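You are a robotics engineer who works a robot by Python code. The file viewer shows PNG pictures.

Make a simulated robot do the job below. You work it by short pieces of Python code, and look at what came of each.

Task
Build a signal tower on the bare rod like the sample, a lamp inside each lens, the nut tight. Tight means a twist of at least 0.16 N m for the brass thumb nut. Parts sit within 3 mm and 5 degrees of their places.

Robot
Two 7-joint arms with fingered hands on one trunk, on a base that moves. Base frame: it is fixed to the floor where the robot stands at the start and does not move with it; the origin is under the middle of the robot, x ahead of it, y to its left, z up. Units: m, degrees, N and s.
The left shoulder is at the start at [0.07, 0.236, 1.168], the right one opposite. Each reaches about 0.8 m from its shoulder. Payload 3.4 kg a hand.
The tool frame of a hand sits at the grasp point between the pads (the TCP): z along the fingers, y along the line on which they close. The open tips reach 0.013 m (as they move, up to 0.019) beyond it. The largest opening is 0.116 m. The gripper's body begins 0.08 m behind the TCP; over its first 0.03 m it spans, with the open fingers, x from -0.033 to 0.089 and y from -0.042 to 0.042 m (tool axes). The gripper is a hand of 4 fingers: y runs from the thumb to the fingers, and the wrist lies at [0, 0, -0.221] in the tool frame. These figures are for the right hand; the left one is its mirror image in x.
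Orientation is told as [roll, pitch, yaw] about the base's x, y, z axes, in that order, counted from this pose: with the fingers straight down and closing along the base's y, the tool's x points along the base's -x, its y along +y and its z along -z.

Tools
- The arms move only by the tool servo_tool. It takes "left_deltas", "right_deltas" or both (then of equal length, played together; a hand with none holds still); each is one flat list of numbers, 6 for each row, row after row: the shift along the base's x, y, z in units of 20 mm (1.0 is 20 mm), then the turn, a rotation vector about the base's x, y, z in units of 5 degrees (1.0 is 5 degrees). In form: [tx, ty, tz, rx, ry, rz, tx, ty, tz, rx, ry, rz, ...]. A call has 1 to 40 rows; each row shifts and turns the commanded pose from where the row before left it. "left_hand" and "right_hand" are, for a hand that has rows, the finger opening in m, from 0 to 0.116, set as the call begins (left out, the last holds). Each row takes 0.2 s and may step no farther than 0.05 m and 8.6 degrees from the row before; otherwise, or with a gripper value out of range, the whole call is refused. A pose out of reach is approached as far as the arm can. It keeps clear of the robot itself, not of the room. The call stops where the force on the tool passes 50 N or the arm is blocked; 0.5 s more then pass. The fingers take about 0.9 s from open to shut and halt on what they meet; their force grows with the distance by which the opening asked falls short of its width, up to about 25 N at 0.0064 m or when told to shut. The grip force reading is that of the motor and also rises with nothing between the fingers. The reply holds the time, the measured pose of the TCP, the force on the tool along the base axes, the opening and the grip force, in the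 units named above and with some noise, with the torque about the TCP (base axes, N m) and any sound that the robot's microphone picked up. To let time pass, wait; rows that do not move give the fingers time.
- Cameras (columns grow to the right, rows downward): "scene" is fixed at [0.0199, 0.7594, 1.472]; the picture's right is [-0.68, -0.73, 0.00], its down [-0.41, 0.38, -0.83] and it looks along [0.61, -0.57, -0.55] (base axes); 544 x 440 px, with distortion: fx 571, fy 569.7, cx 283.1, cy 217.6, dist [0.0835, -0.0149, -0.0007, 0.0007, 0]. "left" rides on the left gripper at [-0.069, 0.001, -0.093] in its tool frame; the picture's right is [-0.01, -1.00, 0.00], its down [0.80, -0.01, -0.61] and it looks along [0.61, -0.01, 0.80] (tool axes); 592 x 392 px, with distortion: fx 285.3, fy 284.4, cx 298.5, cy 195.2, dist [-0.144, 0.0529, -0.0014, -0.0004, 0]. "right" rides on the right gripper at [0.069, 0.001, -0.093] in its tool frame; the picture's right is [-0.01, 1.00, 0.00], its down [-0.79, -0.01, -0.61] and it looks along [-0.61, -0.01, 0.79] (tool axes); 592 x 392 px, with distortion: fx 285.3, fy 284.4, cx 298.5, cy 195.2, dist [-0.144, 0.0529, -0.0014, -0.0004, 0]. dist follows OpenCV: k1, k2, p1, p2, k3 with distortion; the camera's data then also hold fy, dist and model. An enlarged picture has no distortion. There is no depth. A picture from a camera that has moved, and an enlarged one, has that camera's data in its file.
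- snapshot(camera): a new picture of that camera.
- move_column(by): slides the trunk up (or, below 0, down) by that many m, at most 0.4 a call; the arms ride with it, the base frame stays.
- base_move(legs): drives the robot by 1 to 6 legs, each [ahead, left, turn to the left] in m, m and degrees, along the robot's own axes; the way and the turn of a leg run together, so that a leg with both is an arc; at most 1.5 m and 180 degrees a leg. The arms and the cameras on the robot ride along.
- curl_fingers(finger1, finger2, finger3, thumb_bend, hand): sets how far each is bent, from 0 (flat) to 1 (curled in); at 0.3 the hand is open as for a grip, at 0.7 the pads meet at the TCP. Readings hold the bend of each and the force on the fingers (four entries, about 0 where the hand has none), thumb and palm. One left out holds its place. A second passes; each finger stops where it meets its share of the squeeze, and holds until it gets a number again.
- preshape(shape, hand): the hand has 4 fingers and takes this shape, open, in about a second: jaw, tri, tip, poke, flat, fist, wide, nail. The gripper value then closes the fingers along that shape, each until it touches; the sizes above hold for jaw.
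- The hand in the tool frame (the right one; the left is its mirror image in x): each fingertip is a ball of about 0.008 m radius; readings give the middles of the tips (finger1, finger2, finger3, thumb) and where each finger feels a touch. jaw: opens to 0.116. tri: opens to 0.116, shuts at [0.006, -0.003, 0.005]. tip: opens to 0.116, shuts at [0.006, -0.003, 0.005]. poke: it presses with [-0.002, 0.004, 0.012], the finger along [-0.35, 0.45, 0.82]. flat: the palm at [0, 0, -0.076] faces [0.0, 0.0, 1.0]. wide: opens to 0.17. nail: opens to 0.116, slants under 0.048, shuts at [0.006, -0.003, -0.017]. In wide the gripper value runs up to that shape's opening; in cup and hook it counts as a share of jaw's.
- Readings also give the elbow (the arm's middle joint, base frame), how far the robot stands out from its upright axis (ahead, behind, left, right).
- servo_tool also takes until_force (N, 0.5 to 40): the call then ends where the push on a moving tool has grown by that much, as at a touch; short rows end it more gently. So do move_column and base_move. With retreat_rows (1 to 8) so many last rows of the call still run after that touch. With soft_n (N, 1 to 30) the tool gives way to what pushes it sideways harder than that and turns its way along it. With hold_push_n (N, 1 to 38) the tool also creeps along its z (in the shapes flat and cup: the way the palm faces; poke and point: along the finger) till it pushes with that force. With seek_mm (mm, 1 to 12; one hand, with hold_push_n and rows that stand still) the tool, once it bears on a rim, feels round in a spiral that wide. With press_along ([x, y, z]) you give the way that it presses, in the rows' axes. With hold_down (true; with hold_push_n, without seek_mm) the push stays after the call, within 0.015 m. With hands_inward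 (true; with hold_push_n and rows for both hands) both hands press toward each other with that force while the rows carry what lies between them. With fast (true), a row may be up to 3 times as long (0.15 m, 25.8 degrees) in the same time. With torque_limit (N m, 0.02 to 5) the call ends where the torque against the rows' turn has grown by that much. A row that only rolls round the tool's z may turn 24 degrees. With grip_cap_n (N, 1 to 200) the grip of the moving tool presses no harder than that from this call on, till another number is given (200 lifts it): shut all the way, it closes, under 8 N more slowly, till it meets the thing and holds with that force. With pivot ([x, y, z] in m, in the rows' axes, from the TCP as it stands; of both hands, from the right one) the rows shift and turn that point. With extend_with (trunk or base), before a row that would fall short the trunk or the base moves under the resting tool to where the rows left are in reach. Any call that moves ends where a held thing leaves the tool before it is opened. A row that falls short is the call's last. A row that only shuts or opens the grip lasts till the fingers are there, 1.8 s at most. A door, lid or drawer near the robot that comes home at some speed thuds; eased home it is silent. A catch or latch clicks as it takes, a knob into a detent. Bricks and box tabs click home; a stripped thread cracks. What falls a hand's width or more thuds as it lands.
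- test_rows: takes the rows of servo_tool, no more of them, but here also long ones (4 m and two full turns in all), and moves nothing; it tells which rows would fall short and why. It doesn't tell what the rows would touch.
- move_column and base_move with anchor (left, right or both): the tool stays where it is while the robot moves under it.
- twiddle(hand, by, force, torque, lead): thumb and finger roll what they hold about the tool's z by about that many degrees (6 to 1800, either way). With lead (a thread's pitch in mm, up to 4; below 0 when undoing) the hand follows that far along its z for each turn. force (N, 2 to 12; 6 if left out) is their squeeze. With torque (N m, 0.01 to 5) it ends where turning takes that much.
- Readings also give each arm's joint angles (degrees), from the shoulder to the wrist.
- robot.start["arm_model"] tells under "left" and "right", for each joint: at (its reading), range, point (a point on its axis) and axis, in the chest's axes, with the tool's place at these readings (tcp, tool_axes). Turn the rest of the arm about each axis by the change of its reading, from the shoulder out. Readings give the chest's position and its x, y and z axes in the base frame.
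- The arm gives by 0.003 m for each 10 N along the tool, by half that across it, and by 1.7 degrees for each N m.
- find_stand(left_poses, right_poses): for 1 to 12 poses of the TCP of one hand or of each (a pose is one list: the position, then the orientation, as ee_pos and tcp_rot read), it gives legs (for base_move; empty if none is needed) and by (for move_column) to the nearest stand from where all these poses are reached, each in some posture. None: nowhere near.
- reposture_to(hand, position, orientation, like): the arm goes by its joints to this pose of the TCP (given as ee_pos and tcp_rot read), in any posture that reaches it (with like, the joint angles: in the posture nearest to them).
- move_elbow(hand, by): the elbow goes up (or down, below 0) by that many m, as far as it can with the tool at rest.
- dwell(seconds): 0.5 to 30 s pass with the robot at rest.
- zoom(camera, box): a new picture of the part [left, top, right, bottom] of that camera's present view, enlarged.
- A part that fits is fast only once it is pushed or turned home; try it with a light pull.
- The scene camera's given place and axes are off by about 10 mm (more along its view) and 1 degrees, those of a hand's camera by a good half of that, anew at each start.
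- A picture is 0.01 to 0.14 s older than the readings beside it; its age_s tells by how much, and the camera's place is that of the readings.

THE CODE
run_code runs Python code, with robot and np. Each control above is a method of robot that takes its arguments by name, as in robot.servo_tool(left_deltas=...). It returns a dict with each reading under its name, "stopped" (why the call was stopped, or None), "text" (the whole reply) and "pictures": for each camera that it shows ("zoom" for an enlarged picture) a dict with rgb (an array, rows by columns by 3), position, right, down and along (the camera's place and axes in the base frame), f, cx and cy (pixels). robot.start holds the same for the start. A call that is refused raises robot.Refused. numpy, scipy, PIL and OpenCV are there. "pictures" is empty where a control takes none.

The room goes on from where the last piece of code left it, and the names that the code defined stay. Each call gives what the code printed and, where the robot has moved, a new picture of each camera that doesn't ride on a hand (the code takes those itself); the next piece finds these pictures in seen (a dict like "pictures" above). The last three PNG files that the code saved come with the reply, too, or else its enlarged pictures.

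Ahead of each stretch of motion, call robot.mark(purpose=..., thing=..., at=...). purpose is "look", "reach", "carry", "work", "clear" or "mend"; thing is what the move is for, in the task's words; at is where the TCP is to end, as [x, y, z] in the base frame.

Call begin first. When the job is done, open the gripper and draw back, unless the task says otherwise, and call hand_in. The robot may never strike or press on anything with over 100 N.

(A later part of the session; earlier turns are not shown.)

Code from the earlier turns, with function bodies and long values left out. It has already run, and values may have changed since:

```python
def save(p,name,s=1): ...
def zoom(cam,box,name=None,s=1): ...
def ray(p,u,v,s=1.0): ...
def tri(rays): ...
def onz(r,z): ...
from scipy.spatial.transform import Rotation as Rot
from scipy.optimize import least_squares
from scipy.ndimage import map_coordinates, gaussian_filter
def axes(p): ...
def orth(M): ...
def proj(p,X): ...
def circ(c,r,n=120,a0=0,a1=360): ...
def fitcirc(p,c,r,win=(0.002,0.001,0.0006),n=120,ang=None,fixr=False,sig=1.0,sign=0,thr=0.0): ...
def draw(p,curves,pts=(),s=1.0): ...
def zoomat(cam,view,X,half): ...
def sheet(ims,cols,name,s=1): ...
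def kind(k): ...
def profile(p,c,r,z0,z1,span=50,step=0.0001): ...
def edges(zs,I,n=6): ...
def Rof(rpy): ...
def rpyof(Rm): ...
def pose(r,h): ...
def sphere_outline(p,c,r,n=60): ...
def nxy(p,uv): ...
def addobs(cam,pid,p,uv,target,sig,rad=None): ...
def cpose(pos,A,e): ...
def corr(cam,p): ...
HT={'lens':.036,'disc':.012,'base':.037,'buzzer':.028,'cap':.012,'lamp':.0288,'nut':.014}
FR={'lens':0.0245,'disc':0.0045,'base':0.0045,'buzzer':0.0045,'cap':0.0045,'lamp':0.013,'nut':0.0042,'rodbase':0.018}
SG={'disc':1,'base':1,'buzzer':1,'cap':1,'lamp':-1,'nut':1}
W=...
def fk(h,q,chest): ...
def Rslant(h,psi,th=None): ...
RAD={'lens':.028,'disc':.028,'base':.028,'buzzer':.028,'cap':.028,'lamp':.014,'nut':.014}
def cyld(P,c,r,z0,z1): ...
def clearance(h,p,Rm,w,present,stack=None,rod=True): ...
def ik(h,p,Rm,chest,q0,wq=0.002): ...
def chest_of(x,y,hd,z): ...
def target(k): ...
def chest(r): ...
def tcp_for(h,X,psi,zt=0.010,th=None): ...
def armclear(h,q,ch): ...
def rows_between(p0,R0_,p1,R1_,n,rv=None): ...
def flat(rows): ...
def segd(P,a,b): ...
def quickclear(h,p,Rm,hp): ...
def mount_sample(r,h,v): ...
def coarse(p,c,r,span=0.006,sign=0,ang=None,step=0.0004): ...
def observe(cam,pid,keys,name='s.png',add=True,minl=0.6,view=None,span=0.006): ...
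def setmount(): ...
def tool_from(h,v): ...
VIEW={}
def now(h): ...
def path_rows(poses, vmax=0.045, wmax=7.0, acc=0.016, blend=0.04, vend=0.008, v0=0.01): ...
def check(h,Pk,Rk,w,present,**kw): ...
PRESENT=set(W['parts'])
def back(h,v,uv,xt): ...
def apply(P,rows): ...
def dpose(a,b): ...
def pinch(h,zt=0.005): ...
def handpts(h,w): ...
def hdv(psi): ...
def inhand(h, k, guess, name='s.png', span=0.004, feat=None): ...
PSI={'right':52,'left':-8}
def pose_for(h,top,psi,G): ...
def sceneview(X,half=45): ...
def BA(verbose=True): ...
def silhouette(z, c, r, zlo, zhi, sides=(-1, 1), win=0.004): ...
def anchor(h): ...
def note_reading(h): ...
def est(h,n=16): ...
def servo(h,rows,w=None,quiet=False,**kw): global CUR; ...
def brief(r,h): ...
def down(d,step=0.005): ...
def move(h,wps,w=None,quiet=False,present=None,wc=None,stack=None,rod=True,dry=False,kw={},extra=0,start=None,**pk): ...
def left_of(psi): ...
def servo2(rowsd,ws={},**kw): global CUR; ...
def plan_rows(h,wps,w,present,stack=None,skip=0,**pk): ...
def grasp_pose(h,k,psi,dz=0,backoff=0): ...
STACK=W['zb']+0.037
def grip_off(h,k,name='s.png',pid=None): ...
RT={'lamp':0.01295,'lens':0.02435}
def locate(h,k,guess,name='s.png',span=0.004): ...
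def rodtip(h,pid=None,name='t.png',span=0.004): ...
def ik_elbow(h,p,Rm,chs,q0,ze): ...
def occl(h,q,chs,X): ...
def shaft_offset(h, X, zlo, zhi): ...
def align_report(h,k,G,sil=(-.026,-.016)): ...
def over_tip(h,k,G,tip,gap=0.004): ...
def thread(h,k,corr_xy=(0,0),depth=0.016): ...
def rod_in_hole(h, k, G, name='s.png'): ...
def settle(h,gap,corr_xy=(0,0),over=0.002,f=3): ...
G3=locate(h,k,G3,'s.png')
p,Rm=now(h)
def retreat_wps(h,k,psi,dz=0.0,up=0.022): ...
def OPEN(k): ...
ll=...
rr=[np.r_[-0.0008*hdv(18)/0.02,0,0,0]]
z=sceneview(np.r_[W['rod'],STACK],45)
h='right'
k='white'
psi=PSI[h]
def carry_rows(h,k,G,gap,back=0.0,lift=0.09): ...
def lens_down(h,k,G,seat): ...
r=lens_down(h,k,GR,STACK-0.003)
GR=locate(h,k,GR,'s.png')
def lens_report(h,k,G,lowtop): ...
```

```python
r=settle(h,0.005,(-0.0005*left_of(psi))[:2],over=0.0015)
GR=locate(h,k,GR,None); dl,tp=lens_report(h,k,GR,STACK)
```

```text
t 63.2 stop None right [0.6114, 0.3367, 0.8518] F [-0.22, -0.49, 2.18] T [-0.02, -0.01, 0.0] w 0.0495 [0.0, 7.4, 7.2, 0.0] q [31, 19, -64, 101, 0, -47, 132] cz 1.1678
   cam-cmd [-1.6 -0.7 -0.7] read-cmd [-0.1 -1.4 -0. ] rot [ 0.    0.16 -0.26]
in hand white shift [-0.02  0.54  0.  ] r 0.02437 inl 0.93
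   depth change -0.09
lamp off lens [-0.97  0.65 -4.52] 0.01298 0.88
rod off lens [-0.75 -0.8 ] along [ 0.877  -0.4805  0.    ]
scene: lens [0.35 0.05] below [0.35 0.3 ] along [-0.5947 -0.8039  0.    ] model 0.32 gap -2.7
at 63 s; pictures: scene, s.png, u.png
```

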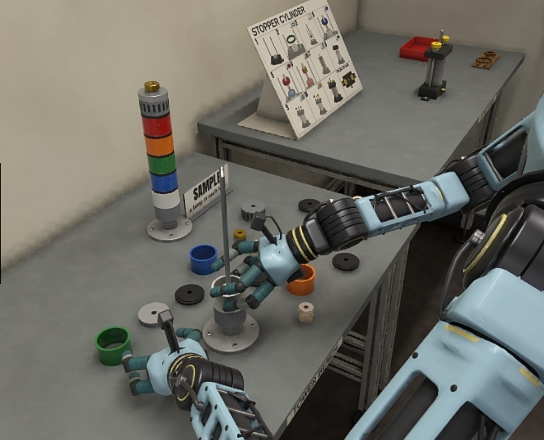

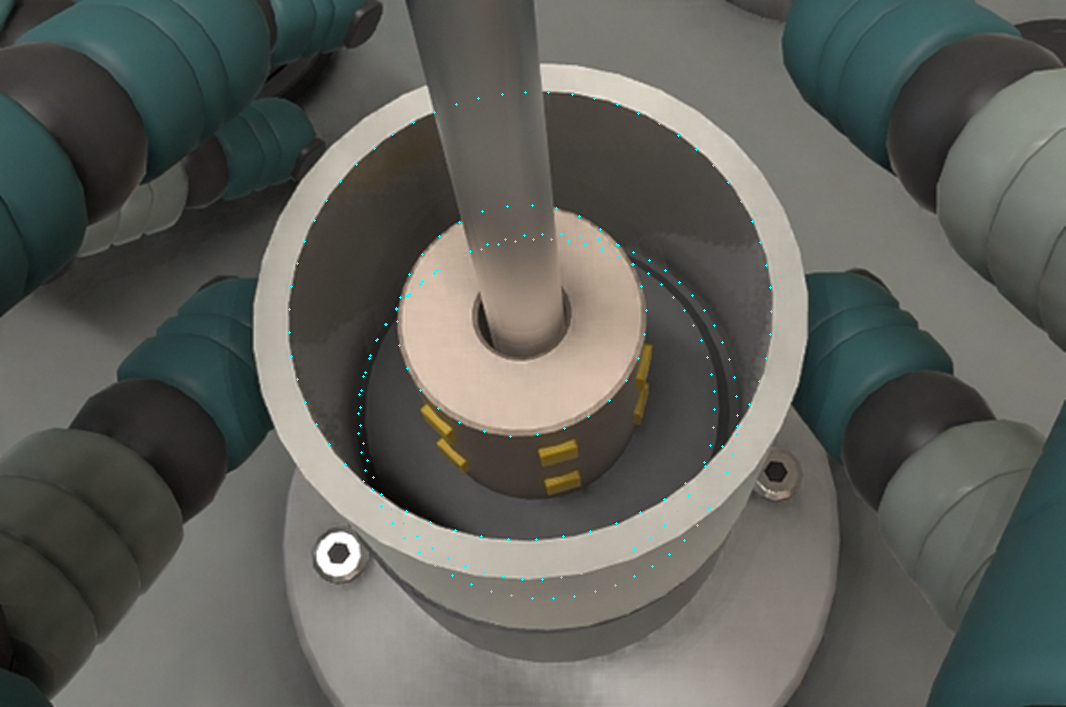

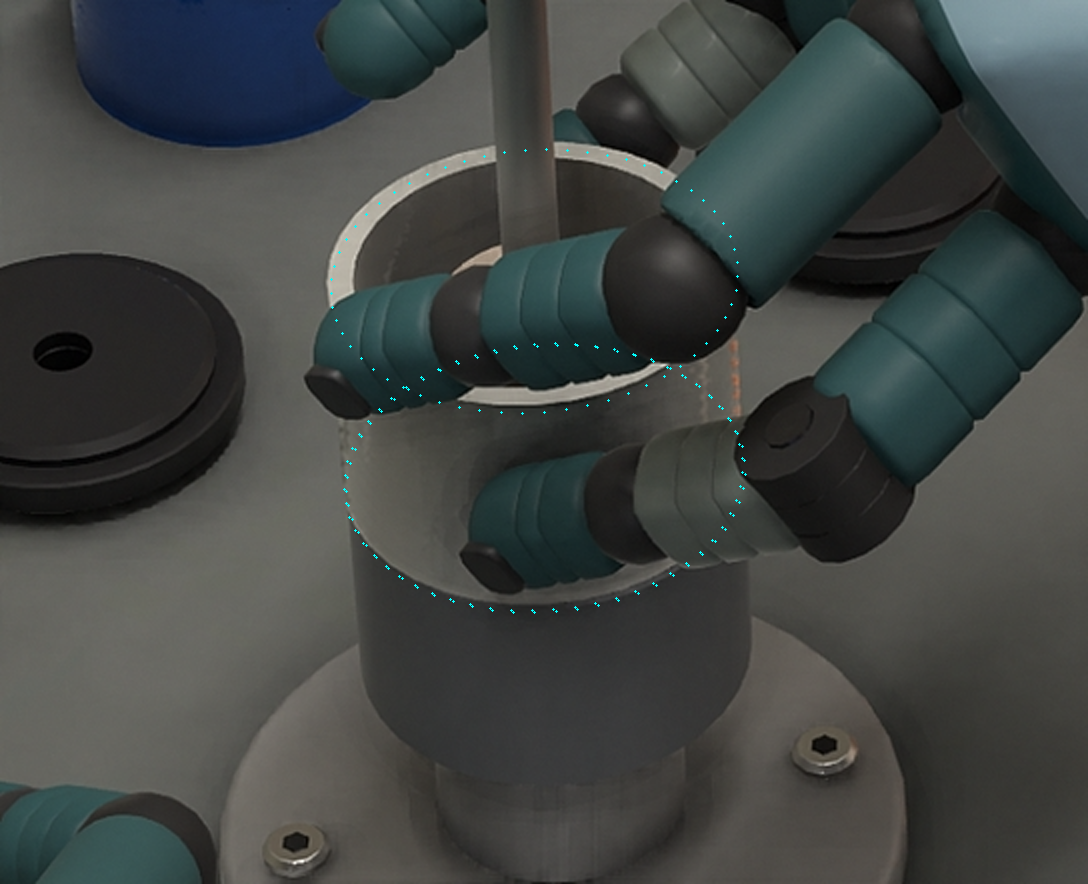

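```python
STACK=W['zb']+0.034+0.036   # top of the white lens
rr=[[0]*6]*2+plan_rows('right',retreat_wps('right','lamp4',38),.074,PRESENT-{'lamp4'},stack=STACK,blend=[0,.025,.04,0],vmax=.035)
# open just enough to clear the lens first, then narrow for the lamp on the way down
n1=len(rr)-4
robot.mark(purpose='reach',thing='second lamp',at=list(map(float,grasp_pose('right','lamp4',38)[0])))
c=clearance('right',*grasp_pose('right','lamp4',38),.07,PRESENT-{'lamp4'},stack=STACK); print(c)
r=servo2({'right':rr},{'right':.070})
offR,GR=grip_off('right','lamp4','s.png','r10')
h='left'; k='disc5'; offL,GL=grip_off(h,k,None)
robot.mark(purpose='reach',thing='black disc',at=list(map(float,grasp_pose('left','disc5',-10)[0])))
r=settle(h,0.007,offL[:2],over=0.003,f=2.5); offL,GL=grip_off(h,k,'t.png'); print(r['left_fingertips'],r.get('left_touch'))
z=corr(h,zoomat(h,corr(h,VIEW[h]),target(k),110))
p,Rm=tool_from(h,VIEW[h]); c=p+Rm@GL
for rr_,dz in((.0224,0),(.0240,-.0015),(.02785,-.003)):
    f=fitcirc(z,c+[0,0,dz],rr_,win=(.0008,.0005,.0004)); print(rr_,np.round((f['c']-c)*1000,2),f['r'],f['inl'])
save(z,'u.png',1.8)
```

```text
right rows 8 clearance 0.0092 rod
(np.float64(0.013037302262508939), 'orange')
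t 66.7 stop None right [0.5489, 0.2111, 0.7739] F [0.0, 0.4, 0.5] T [0.0, -0.01, 0.02] w 0.0693 [0.0, 0.1, 0.0, 0.1] q [2, 31, -59, 114, -32, -47, 152] cz 1.1689
   cam-cmd [-0.5 -1.6 -1.1] read-cmd [ 0.1 -2.1 -0.4]
lamp4 d [-0.2 -0.6] 0.01285 1.0 
right lamp4 ahead 0.1 left 0.2 top above pinch 13.9
disc5 d [-0.6 -0.4] 0.00459 0.79 
left disc5 ahead -1.1 left -2.3 top above pinch -3.6
t 68.9 stop stopped in row 9 (left hand): the force on the tool changed by as much as was asked; the commanded pose now lies on the row's line, as far along as the tool got left [0.6171, 0.4638, 0.7674] F [0.2, 0.25, 2.27] T [0.02, 0.0, -0.02] w 0.0739 [0.0, 0.2, 0.0, 0.1] q [17, 50, -50, 95, 12, -14, 129] cz 1.1688
   >> stopped in row 9 (left hand): the force on the tool changed by as much as was asked; the commanded pose now lies on the row's line, as far along as the tool got
disc5 d [-1.   0.4] 0.00459 0.77 
left disc5 ahead 0.9 left 1.4 top above pinch 4.4
[[-0.0189, 0.045, 0.0047], [0.0193, 0.0451, 0.0042], [0.0194, -0.0455, 0.0046], [-0.0193, -0.045, 0.0052]] None
0.0224 [0.02 0.01 0.  ] 0.02218930494774555 1.0
0.024 [-0.11  0.03 -1.5 ] 0.023661962536207694 0.825
0.02785 [ 0.12 -0.02 -3.  ] 0.02747000400529911 0.825
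at 69 s; pictures: scene, s.png, t.png, u.png
```

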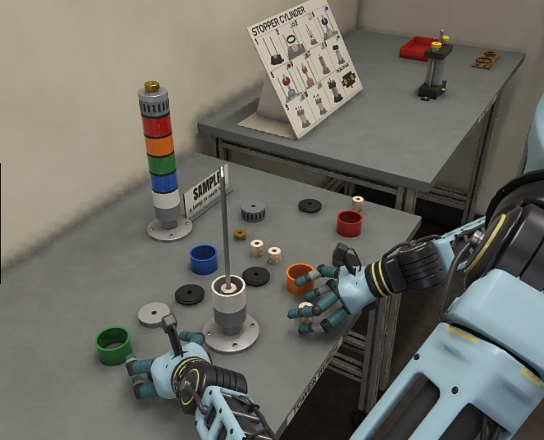

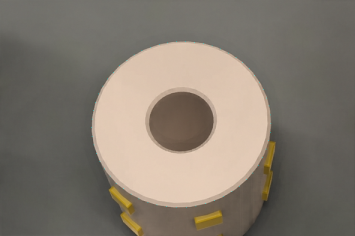

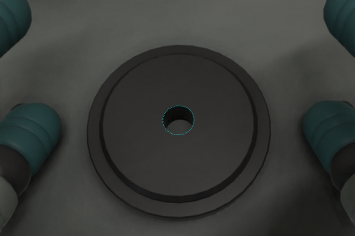

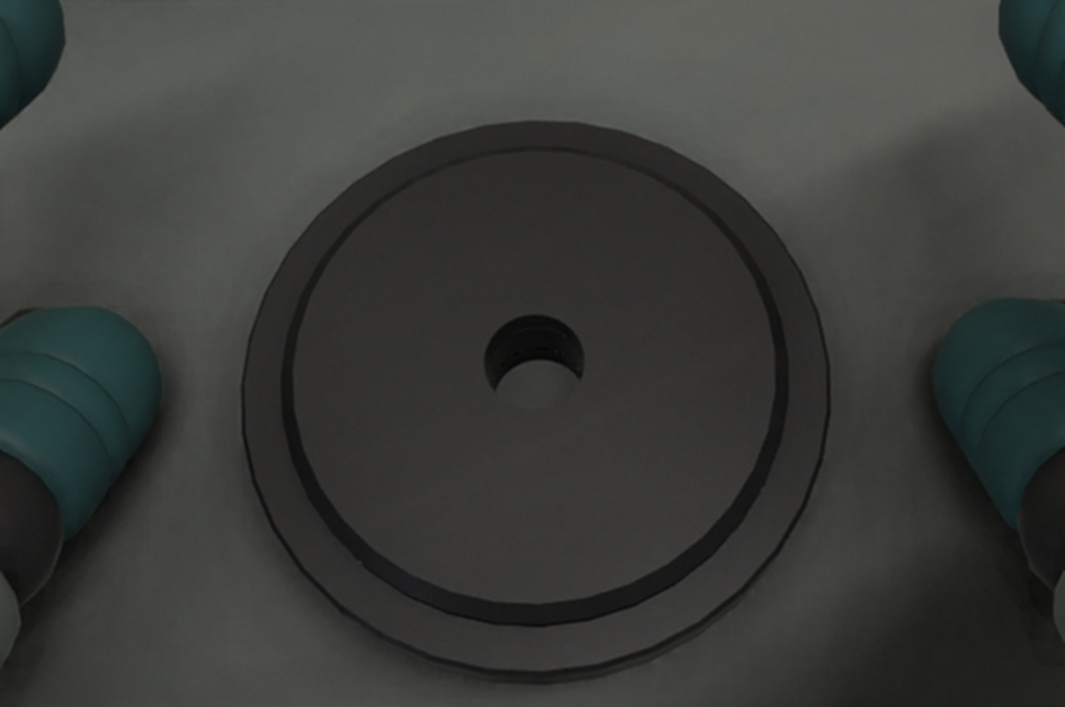

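```python
FR['disc']=0.0222; SG['disc']=-1; RT['disc']=0.02225
d=0.0005*hdv(-10)+0.0003*left_of(-10)+[0,0,0.0007]
r=servo(h,[np.r_[d/0.02,0,0,0]]+[[0]*6]*6,0.049); print(r['left_fingertips'],r.get('left_touch'))
offL,GL=grip_off(h,k,'t.png'); GL=locate(h,k,GL,'s.png')
```

```text
t 71.5 stop None left [0.6169, 0.4638, 0.7678] F [-0.13, -0.3, 0.96] T [0.05, -0.02, 0.03] w 0.0491 [0.0, 3.3, 2.2, 0.0] q [17, 50, -50, 95, 12, -14, 129] cz 1.1689
   cam-cmd [-0.7 -0.2 -0.3] read-cmd [-1.  -0.3  1.2] rot [ 0.05 -0.01  0.02]
[[-0.0182, 0.0323, 0.0052], [0.019, 0.0342, 0.0052], [0.0193, -0.0333, 0.0049], [-0.0184, -0.0326, 0.0047]] [None, [0.02, 0.0303, 0.0083], [0.0185, -0.0264, 0.0042], None]
disc5 d [-1.2 -0.1] 0.0222 1.0 
left disc5 ahead 0.9 left 0.8 top above pinch 4.0
in hand disc5 shift [-0.    0.01  0.  ] r 0.0222 inl 1.0
   depth change 0.28
at 72 s; pictures: scene, t.png, s.png
```

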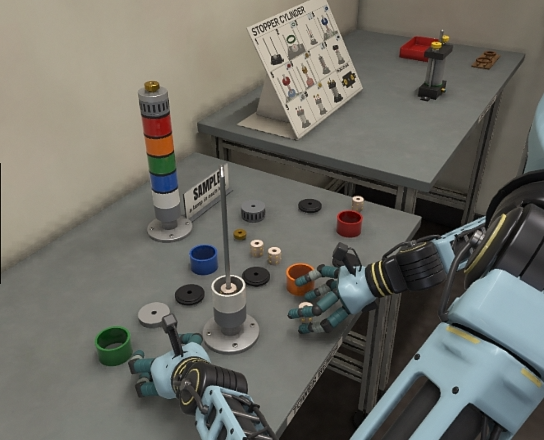

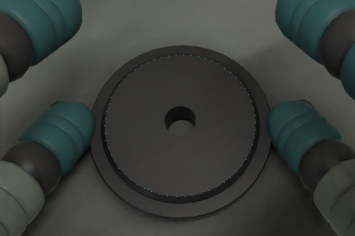

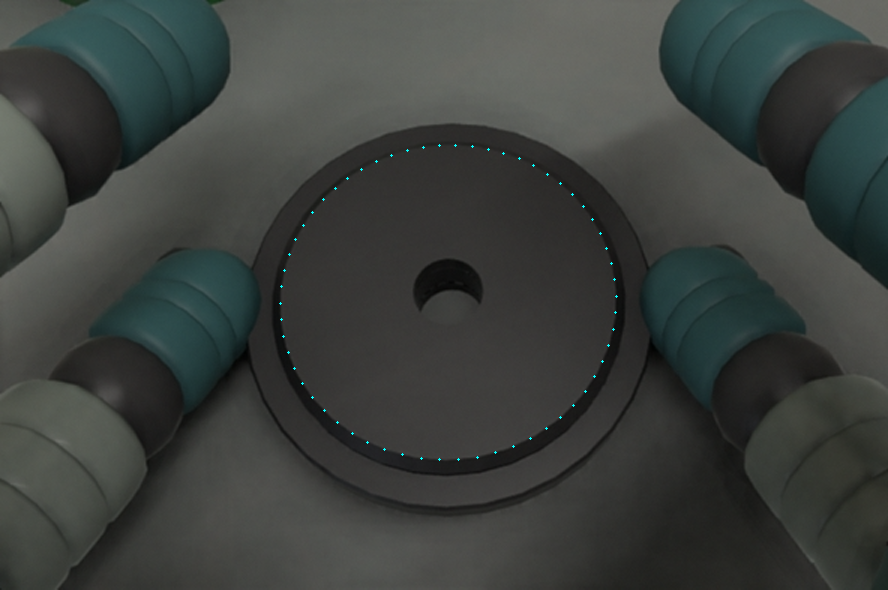

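```python
PRESENT.discard(k)
robot.mark(purpose='carry',thing='black disc',at=list(map(float,pose_for(h,np.r_[W['rod'],STACK+.009],PSI[h],GL)[0])))
r=servo(h,down(-0.004,0.004)+down(-0.016,0.008)+[[0]*6]); print(r['left_fingertips'],r.get('left_touch'))
def fit3d(z,c,rings,win=.0006,n=120,iters=2):
    # pose (centre, tilt) of a turned part from several rings [(radius, depth below top, sign)]
    img=np.sqrt(gaussian_filter(z['rgb'].astype(float),(1,1,0))+8)*16; x=np.r_[c,0,0]; a=np.linspace(0,2*np.pi,n,endpoint=False); e=np.c_[np.cos(a),np.sin(a),0*a]
    for it in range(iters):
        Rt=Rot.from_rotvec([x[3],x[4],0]).as_matrix(); D=[]; t=np.linspace(-win,win,31)/(1+it*.7)
        for rr_,dz,sg in rings:
            P=x[:3]+(e[:,None,:]*(rr_+t)[None,:,None]-[0,0,dz])@Rt.T; uv=proj(z,P.reshape(-1,3))
            I=np.stack([map_coordinates(img[...,j],[uv[:,1],uv[:,0]],order=1,mode='nearest') for j in range(3)],-1).reshape(n,len(t),3)
            Gd=np.gradient(I,axis=1); g=np.linalg.norm(Gd,axis=2) if sg==0 else np.maximum(sg*Gd.sum(2),0); g=gaussian_filter(g,(0,1.5)); j=g.argmax(1).clip(1,len(t)-2); i=np.arange(n)
            den=g[i,j-1]-2*g[i,j]+g[i,j+1]; dd=np.where(den<-1e-9,.5*(g[i,j-1]-g[i,j+1])/np.minimum(den,-1e-9),0).clip(-1,1); ok=(j>1)&(j<len(t)-2)
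            Q=x[:3]+(e*(rr_+t[j]+dd*(t[1]-t[0]))[:,None]-[0,0,dz])@Rt.T; D.append((Q[ok]-z['position'],rr_,dz))
        def res(y):
            nn=Rot.from_rotvec([y[3],y[4],0]).as_matrix()[:,2]; out=[]
            for d_,rr_,dz in D:
                cc=y[:3]-nn*dz; Q=z['position']+d_*(((cc-z['position'])@nn)/(d_@nn))[:,None]; out.append((np.linalg.norm(Q-cc,axis=1)-rr_)*1000)
            return np.concatenate(out)
        s=least_squares(res,x,loss='cauchy',f_scale=.08,x_scale=[1e-3]*3+[1e-2]*2); x=s.x
    return x[:3],Rot.from_rotvec([x[3],x[4],0]).as_matrix()[:,2],float((np.abs(res(x))<.15).mean())
g,z,f=inhand(h,k,GL,'s.png'); c,nn,q=fit3d(z,f['c'],[(.0222,0,-1)]); print('3d',(c-f['c'])*1000,'tilt',np.degrees(nn[:2]),q)
```

```text
t 72.9 stop None left [0.6183, 0.4631, 0.7867] F [-0.1, 0.4, -0.2] T [-0.01, -0.02, 0.02] w 0.0491 [0.0, 3.3, 3.3, 0.1] q [19, 52, -50, 98, 14, -16, 129] cz 1.1689
   cam-cmd [ 2.1 -1.7 -1.1] read-cmd [ 0.4 -1.   0.1] rot [-0.06 -0.08  0.09]
[[-0.0182, 0.0323, 0.0052], [0.0196, 0.0328, 0.0056], [0.0193, -0.0333, 0.0049], [-0.0184, -0.0326, 0.0047]] [None, [0.0181, 0.0274, 0.0055], [0.0183, -0.0271, 0.0042], None]
in hand disc5 shift [-0.27 -0.08  0.  ] r 0.02226 inl 1.0
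3d [-0.1527  0.0271  0.4706] tilt [0.403  0.2587] 1.0
at 73 s; pictures: scene, s.png
```

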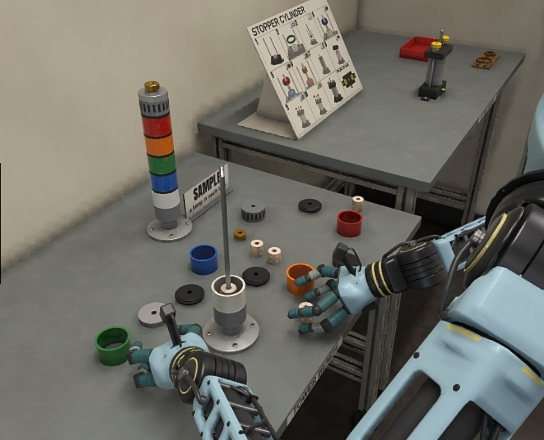

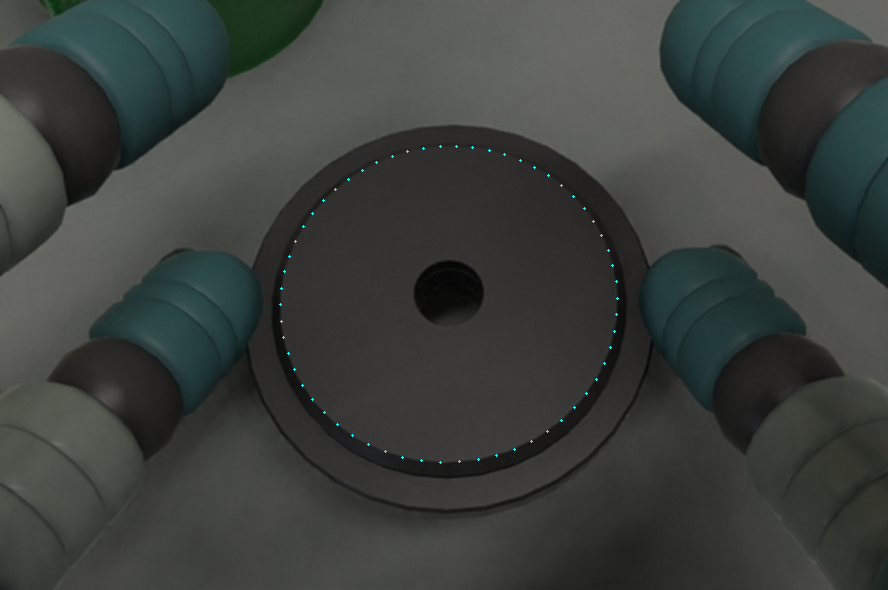

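```python
def hold3d(h,k,G,name='s.png'):
    g,z,f=inhand(h,k,G,name); assert f['inl']>0.55
    rings={'disc':[(.0222,0,-1)],'lens':[(.02435,0,1),(.02785,0,0)],'lamp':[(.01295,0,-1)]}[kind(k)]
    c,nn,q=fit3d(z,f['c'],rings); p,Rm=tool_from(h,VIEW[h]); print('   3d',np.round((c-f['c'])*1000,2),'tilt',np.round(np.degrees(nn[:2]),1),round(q,2))
    return Rm.T@(c-p),nn
GL,nn=hold3d(h,k,GL,None)
a,end=carry_rows(h,k,GL,0.008,back=0.046,lift=0.07); r=servo2({h:a+[[0]*6]})
GL,nn=hold3d(h,k,GL); f=rodtip(h,'l11')
```

```text
in hand disc5 shift [-0.27 -0.08  0.  ] r 0.02226 inl 1.0
   3d [-0.15  0.03  0.45] tilt [0.4 0.3] 1.0
carry rows 12 hand clearance 0.0285 rod part clearance 0.012
t 75.9 stop None left [0.5668, 0.3358, 1.1126] F [0.1, 0.4, -0.9] T [-0.03, -0.02, 0.03] w 0.0489 [0.0, 5.0, 4.9, 0.0] q [59, 48, -47, 142, 40, -84, 144] cz 1.1687
   cam-cmd [ 0.4 -0.2 -0.7] read-cmd [ 1.  -0.2  1.1]
in hand disc5 shift [ 0.1  -0.27  0.  ] r 0.02216 inl 0.97
   3d [0.02 0.   0.06] tilt [0.7 0. ] 1.0
tip d [-0.55  0.46] inl 0.98 score 4.87 True
at 76 s; pictures: scene, s.png, t.png
```

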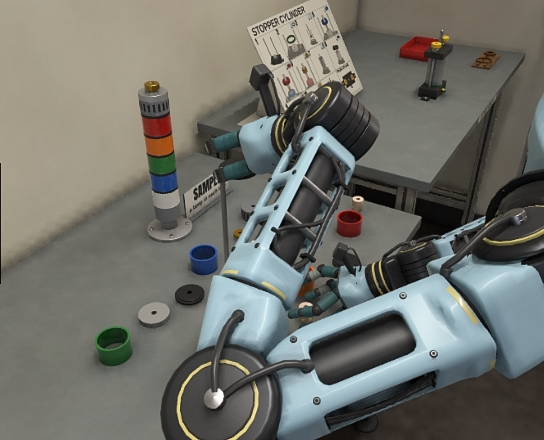

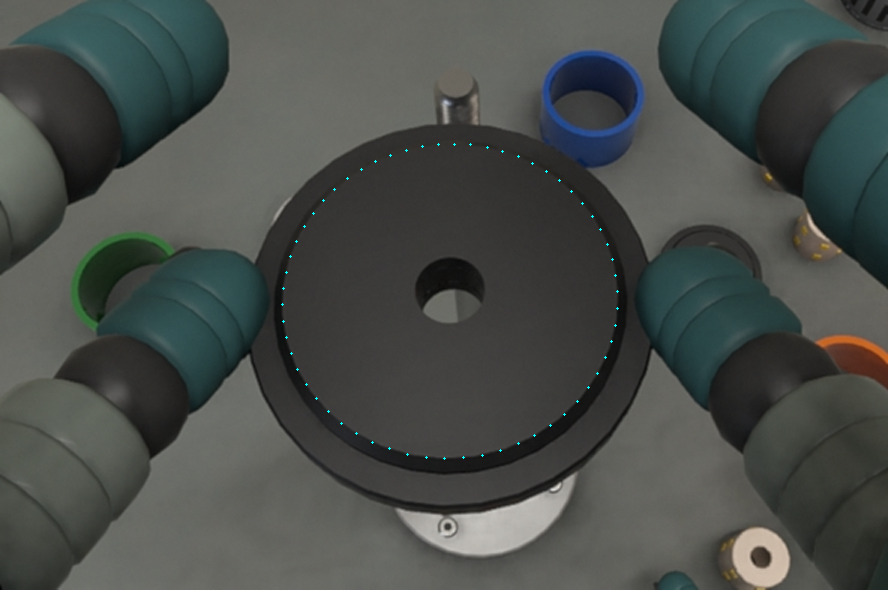

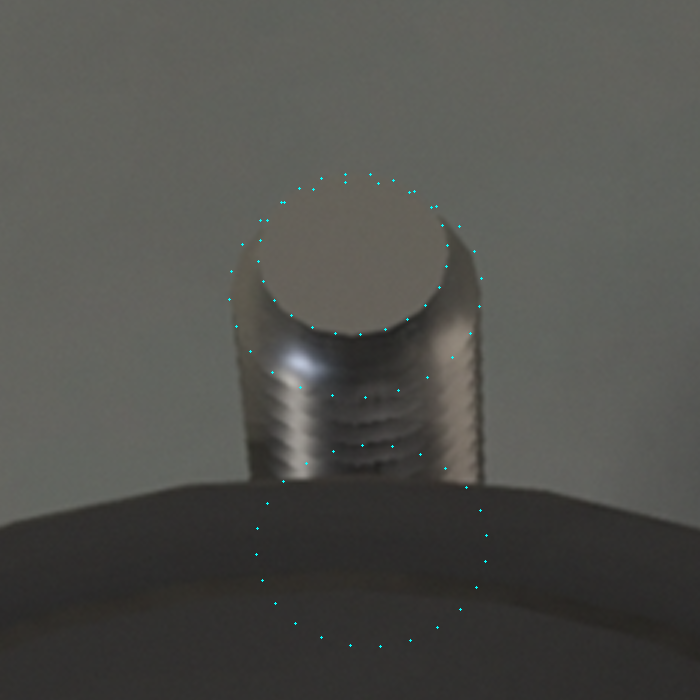

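```python
r=over_tip(h,k,GL,f['c'],gap=0.003); GL,nn=hold3d(h,k,GL,None); align_report(h,k,GL,sil=(-.008,-.004))
def through_hole(h,k,G,name='t.png'):
    p,Rm=now(h); tp=p+Rm@G; view=corr(h,VIEW[h]); z=corr(h,zoomat(h,view,tp-[0,0,.008],49)); H_=HT[kind(k)]
    z2=dict(z); z2['rgb']=np.clip(255*(z['rgb']/255.)**.6,0,255).astype(np.uint8)
    save(draw(z2,[circ(tp,.0046,40),circ(tp-[0,0,H_],.0046,40),circ(np.r_[tp[:2],W['zt']],.003,24)],s=2),name); return z
z=through_hole(h,k,GL)
```

```text
shift [44.8816 -3.6926 -4.1762]
t 77.2 stop None left [0.6111, 0.3321, 1.1086] F [0.7, 0.5, 0.4] T [0.03, 0.01, -0.04] w 0.0488 [0.1, 5.0, 4.9, 0.1] q [61, 42, -50, 132, 37, -81, 140] cz 1.1687
   cam-cmd [ 1.9 -0.8  0. ] read-cmd [ 0.5 -0.2  1.3] rot [-0.01  0.24  0.01]
in hand disc5 shift [ 0.04 -0.16  0.  ] r 0.02213 inl 0.95
   3d [ 0.08  0.   -0.08] tilt [ 0.9 -0.1] 0.99
model top-rod [ 1.03 -0.36  3.65]  tracked [-0.38 -0.02  3.89]
scene: part outline off rod [ 2.6  -0.85] along [-0.5947 -0.8039  0.    ] model -0.32
at 77 s; pictures: scene, u.png, t.png
```

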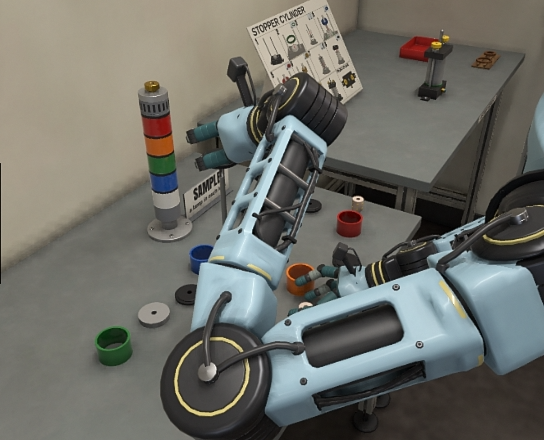

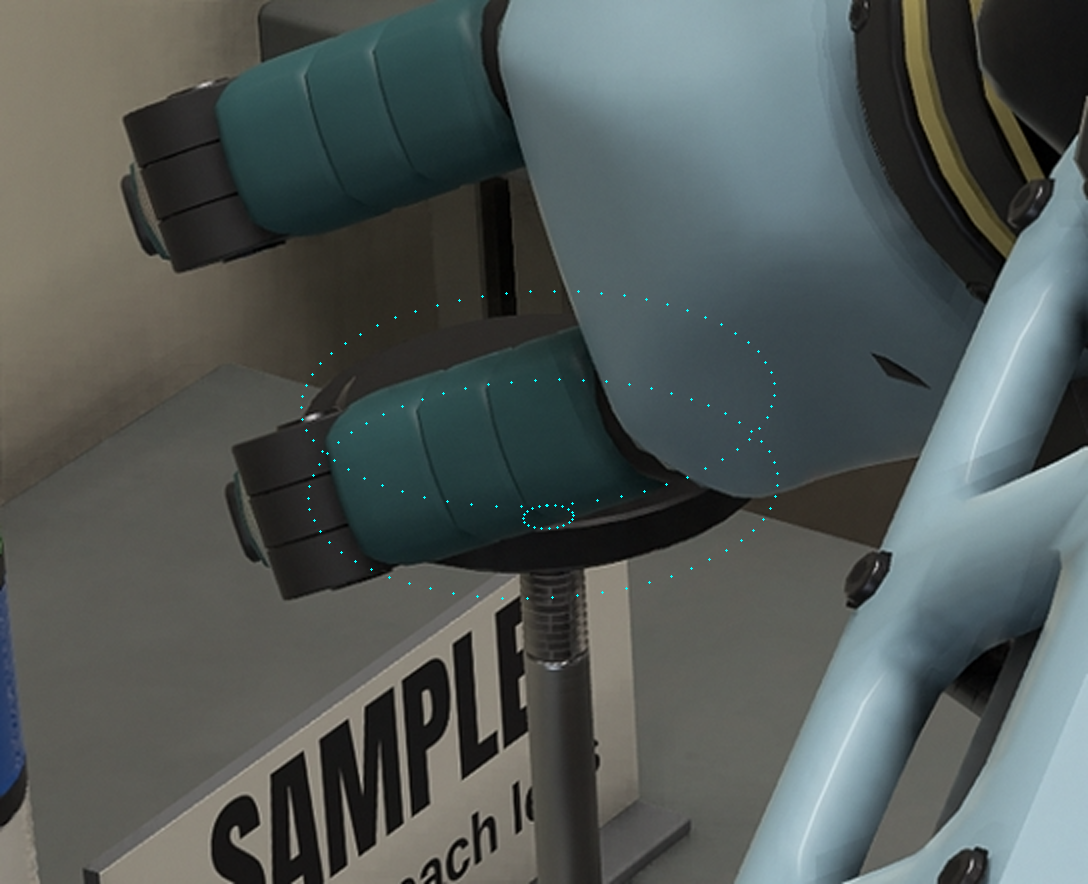

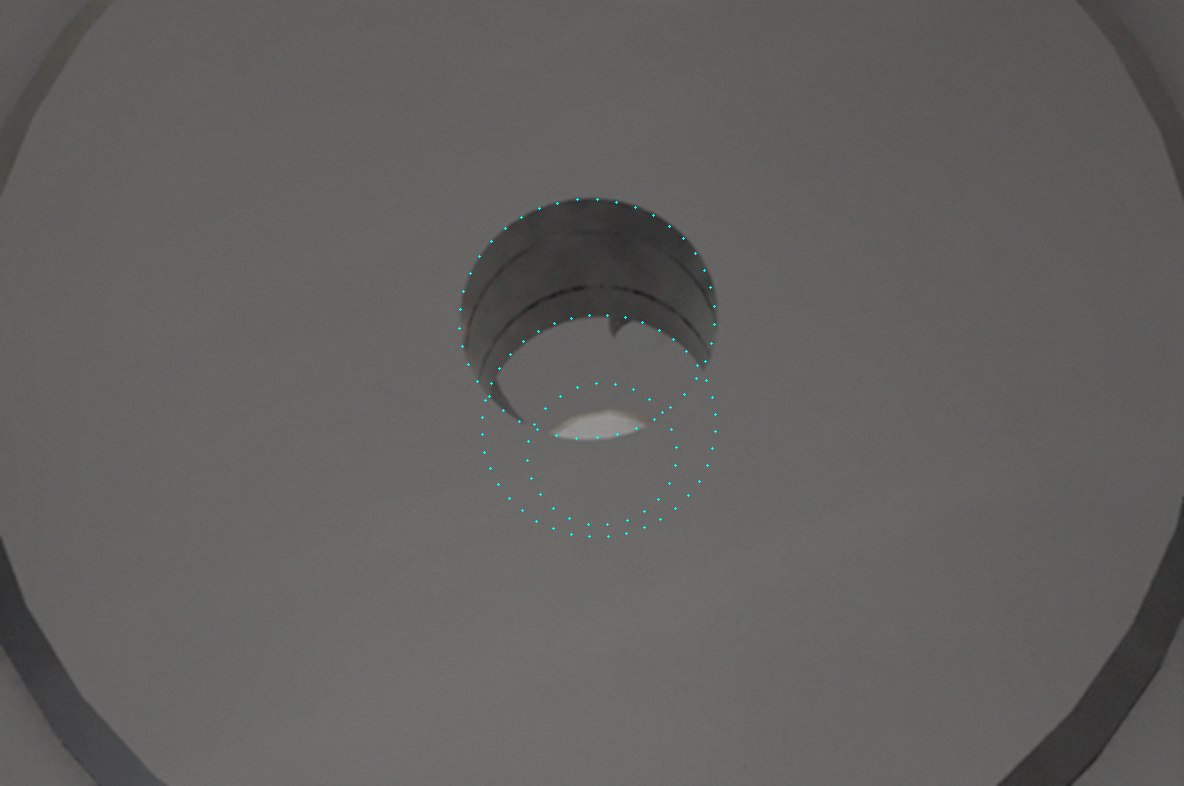

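```python
def slide(h,k,G,seat_top,gap=0.006,corr_xy=(0,0)):
    # seat_top: height of the part's top when seated
    p,Rm=est(h); pc,Rc=now(h); tz=0.5*((p+Rm@G)[2]+(pc+Rc@G)[2])
    return move(h,[(p+[corr_xy[0],corr_xy[1],-(tz-seat_top-gap)],Rm)],present=PRESENT,stack=STACK,vmax=.02,acc=.008,vend=.004,v0=.005,extra=2)
ok=thread(h,k,(-0.0007*hdv(PSI[h]))[:2],depth=0.018); G3,nn=hold3d(h,k,GL,'t.png')
if ok and np.linalg.norm(G3-GL)<0.001 and abs(nn[2])>.998:
    r=slide(h,k,G3,STACK+0.009,0.007); G3,nn=hold3d(h,k,G3,'s.png'); rod_in_hole(h,k,G3); p,Rm=now(h); print('top',p+Rm@G3,'seat',STACK+.009)
    zs=sceneview(np.r_[W['rod'],STACK],45); tp=p+Rm@G3; save(draw(zs,[circ(tp-[0,0,.003],.02785,60),circ(tp-[0,0,.009],.02785,60),circ(np.r_[W['rod'],STACK],.02785,60)],s=2),'u.png')
```

```text
t 79.2 stop None left [0.6104, 0.3319, 1.0902] F [-0.5, 0.6, 0.4] T [-0.01, 0.0, -0.01] w 0.0485 [0.0, 5.3, 5.4, 0.0] q [58, 44, -51, 133, 34, -79, 141] cz 1.1681
   cam-cmd [ 1.5 -0.5  0.9] read-cmd [ 0.5 -0.5  0.9] rot [-0.1   0.02 -0.02]
in hand disc5 shift [0.09 0.31 0.  ] r 0.02214 inl 0.95
   3d [ 0.05 -0.   -0.01] tilt [ 0.8 -0. ] 0.99
rows 12 clearance 0.0042 rod
t 82.2 stop None left [0.6108, 0.3308, 0.8797] F [0.13, -0.06, -0.24] T [0.01, 0.04, -0.02] w 0.0484 [0.0, 5.6, 5.4, 0.0] q [34, 46, -66, 121, -1, -53, 152] cz 1.168
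   cam-cmd [ 1.4 -0.8  0. ] read-cmd [ 0.9 -1.6  0.1] rot [-0.04  0.1   0.02]
in hand disc5 shift [ 0.03 -0.18  0.  ] r 0.02217 inl 0.93
   3d [0.01 0.02 0.08] tilt [0.7 0.3] 1.0
rod off axis [-0.15 -0.4 ] along [ 0.0258 -0.9997  0.    ]
top [0.6068 0.3326 0.8653] seat 0.8584968706887776
at 82 s; pictures: scene, t.png, s.png, u.png
```

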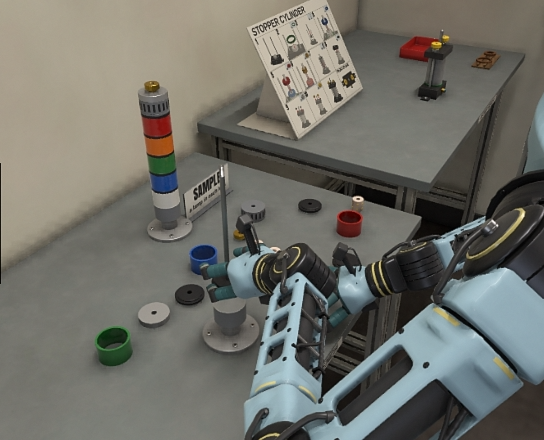

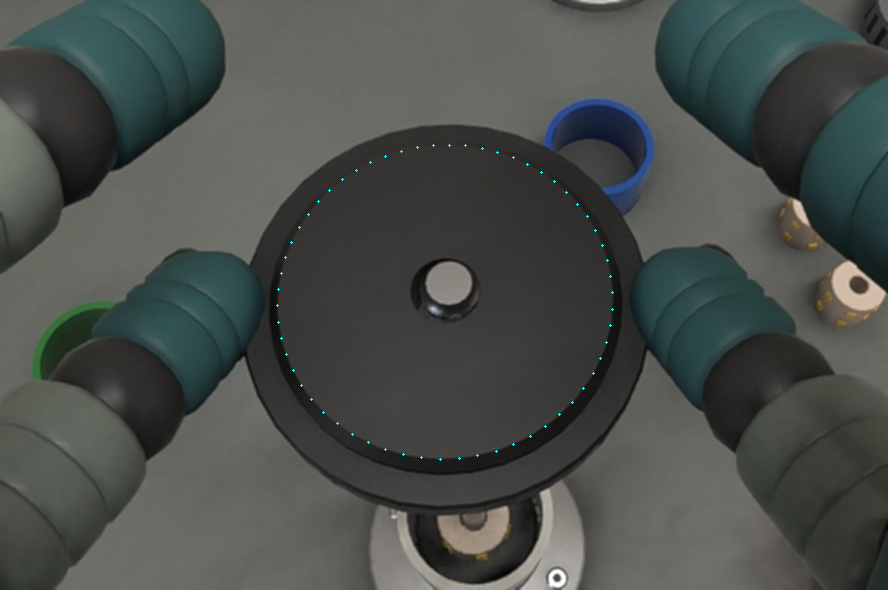

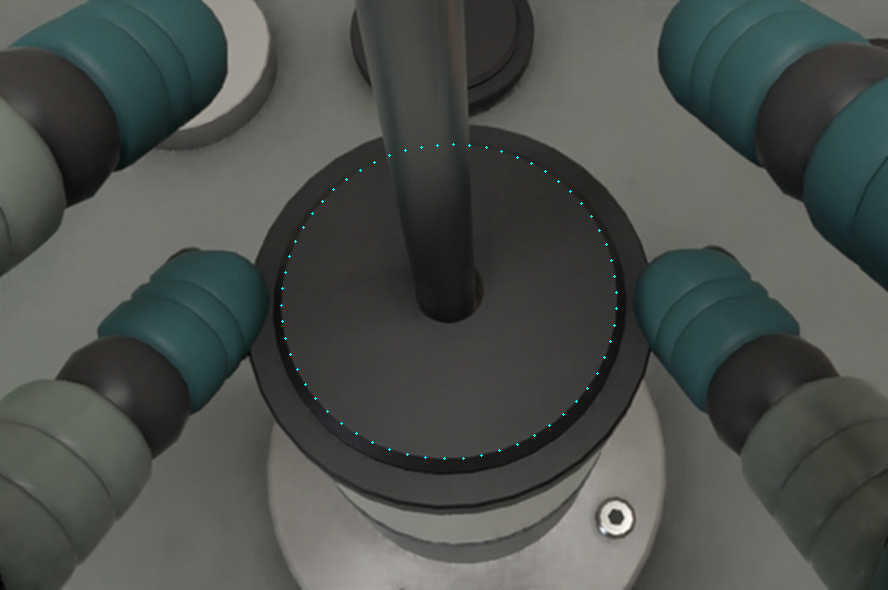

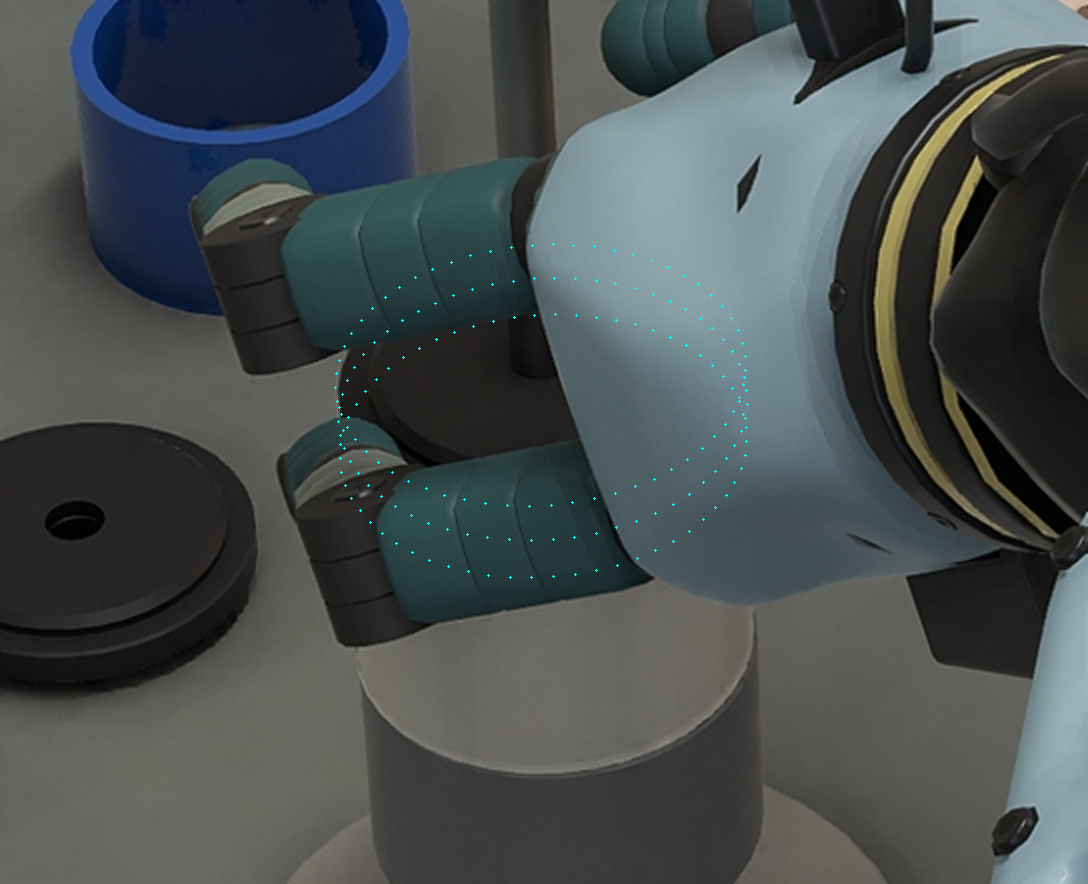

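```python
r=settle(h,0.0068,(0.0002,0),over=0.0012); G3,nn=hold3d(h,k,G3,'s.png'); p,Rm=now(h); print('top',p+Rm@G3,'tracked',est(h)[0]+est(h)[1]@G3,'seat',STACK+.009)
```

```text
t 84.1 stop None left [0.6093, 0.3309, 0.873] F [0.51, -0.39, 2.07] T [-0.01, 0.01, 0.03] w 0.0487 [0.0, 5.6, 5.7, 0.1] q [33, 45, -66, 120, -2, -52, 152] cz 1.1681
   cam-cmd [ 1.4 -1.5  1.4] read-cmd [-0.8 -1.5  1.4] rot [-0.15  0.09 -0.12]
in hand disc5 shift [0.13 0.53 0.  ] r 0.02232 inl 0.93
   3d [-0.25  0.    0.67] tilt [0.1 0.1] 0.99
top [0.6073 0.3322 0.859 ] tracked [0.6065 0.333  0.8581] seat 0.8584968706887776
at 84 s; pictures: scene, s.png
```

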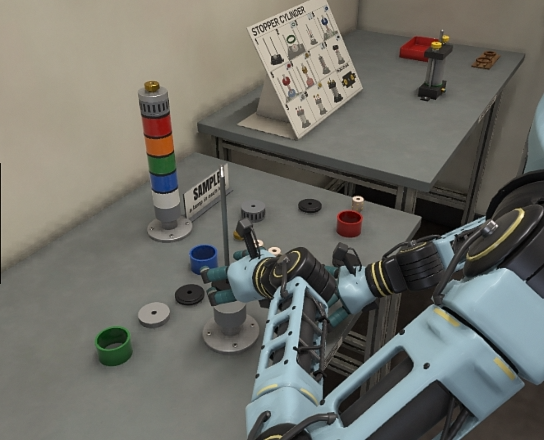

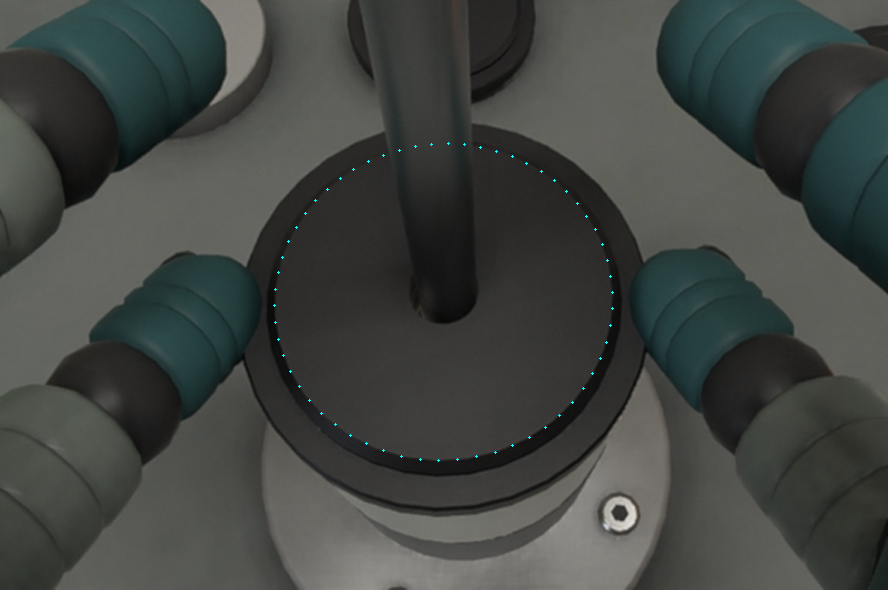

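```python
STACK=STACK+0.009   # top of the disc's collar
ll=[[0]*6]*2+plan_rows('left',retreat_wps('left','green',-12),.074,PRESENT,stack=STACK,blend=[0,.025,.04,0],vmax=.035)
robot.mark(purpose='reach',thing='green lens and second lamp',at=list(map(float,grasp_pose('left','green',-12)[0])))
r=servo2({'left':ll,'right':[[0]*6]},{'left':.074,'right':.019})
offR,GR=grip_off('right','lamp4','s.png'); offL,GLg=grip_off('left','green','t.png','l12'); print(r['right_fingertips'],r['right_touch'])
def stack_pic(zc,rings,name='u.png',half=45):
    zs=sceneview(np.r_[W['rod'],zc],half); save(draw(zs,[circ(np.r_[W['rod'],z_],r_,40) for z_,r_ in rings],s=2),name); return zs
zs=stack_pic(STACK-.02,[(STACK-.003,.02785),(STACK-.009,.02785)])
```

```text
left rows 12 clearance -0.0049 rod
Traceback (most recent call last):
  File "code55", line 3, in <module>
    ll=[[0]*6]*2+plan_rows('left',retreat_wps('left','green',-12),.074,PRESENT,stack=STACK,blend=[0,.025,.04,0],vmax=.035)
                 ~~~~~~~~~^^^^^^^^^^^^^^^^^^^^^^^^^^^^^^^^^^^^^^^^^^^^^^^^^^^^^^^^^^^^^^^^^^^^^^^^^^^^^^^^^^^^^^^^^^^^^^^^
  File "code35", line 18, in plan_rows
    if c[0]<0.001: raise RuntimeError('too close')
                   ^^^^^^^^^^^^^^^^^^^^^^^^^^^^^^^
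RuntimeError: too close
at 84 s; pictures: none, as the robot has not moved
```

```python
wp=retreat_wps('left','green',-12); wp.insert(1,(wp[0][0]+0.11*left_of(-5)+0.02*hdv(-5)-[0,0,.02],Rslant('left',-9)))
ll=[[0]*6]*2+plan_rows('left',wp,.074,PRESENT,stack=STACK,blend=[0,.025,.06,.04,0],vmax=.035)
robot.mark(purpose='reach',thing='green lens and second lamp',at=list(map(float,grasp_pose('left','green',-12)[0])))
r=servo2({'left':ll,'right':[[0]*6]},{'left':.074,'right':.019})
offR,GR=grip_off('right','lamp4','s.png'); offL,GLg=grip_off('left','green','t.png','l12'); print(r['right_fingertips'],r['right_touch'])
def stack_pic(zc,rings,name='u.png',half=45):
    zs=sceneview(np.r_[W['rod'],zc],half); save(draw(zs,[circ(np.r_[W['rod'],z_],r_,40) for z_,r_ in rings],s=2),name); return zs
zs=stack_pic(STACK-.02,[(STACK-.003,.02785),(STACK-.009,.02785)])
```

```text
left rows 12 clearance 0.009 green
t 88.6 stop None left [0.7069, 0.5016, 0.7802] F [-0.2, 0.8, 0.4] T [0.02, -0.01, 0.0] w 0.0736 [0.0, 0.0, 0.0, 0.1] q [53, 44, -85, 70, 37, -1, 124] cz 1.1692
   cam-cmd [-0.5 -0.8  0.1] read-cmd [-1.4 -1.1  2.3]
t 88.6 stop None right [0.5487, 0.211, 0.7736] F [0.7, 0.2, -0.1] T [0.02, -0.03, -0.01] w 0.0179 [0.1, 4.3, 4.4, 0.0] q [2, 31, -59, 114, -32, -47, 152] cz 1.1692
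   cam-cmd [-0.6 -1.7 -1.3] read-cmd [-0.1 -2.2 -0.7]
lamp4 d [ 0.3 -0.8] 0.01288 1.0 
right lamp4 ahead 0.6 left -0.4 top above pinch 14.2
green d [-0.1 -0.1] 0.02412 0.99 
left green ahead 0.9 left 0.3 top above pinch 16.4
[[0.019, 0.0169, 0.0054], [-0.019, 0.0189, 0.0051], [-0.0184, -0.0186, 0.0044], [0.0195, -0.0171, 0.0049]] [None, [-0.0192, 0.0134, 0.0037], [-0.0183, -0.0127, 0.0068], None]
at 89 s; pictures: scene, s.png, t.png, u.png
```

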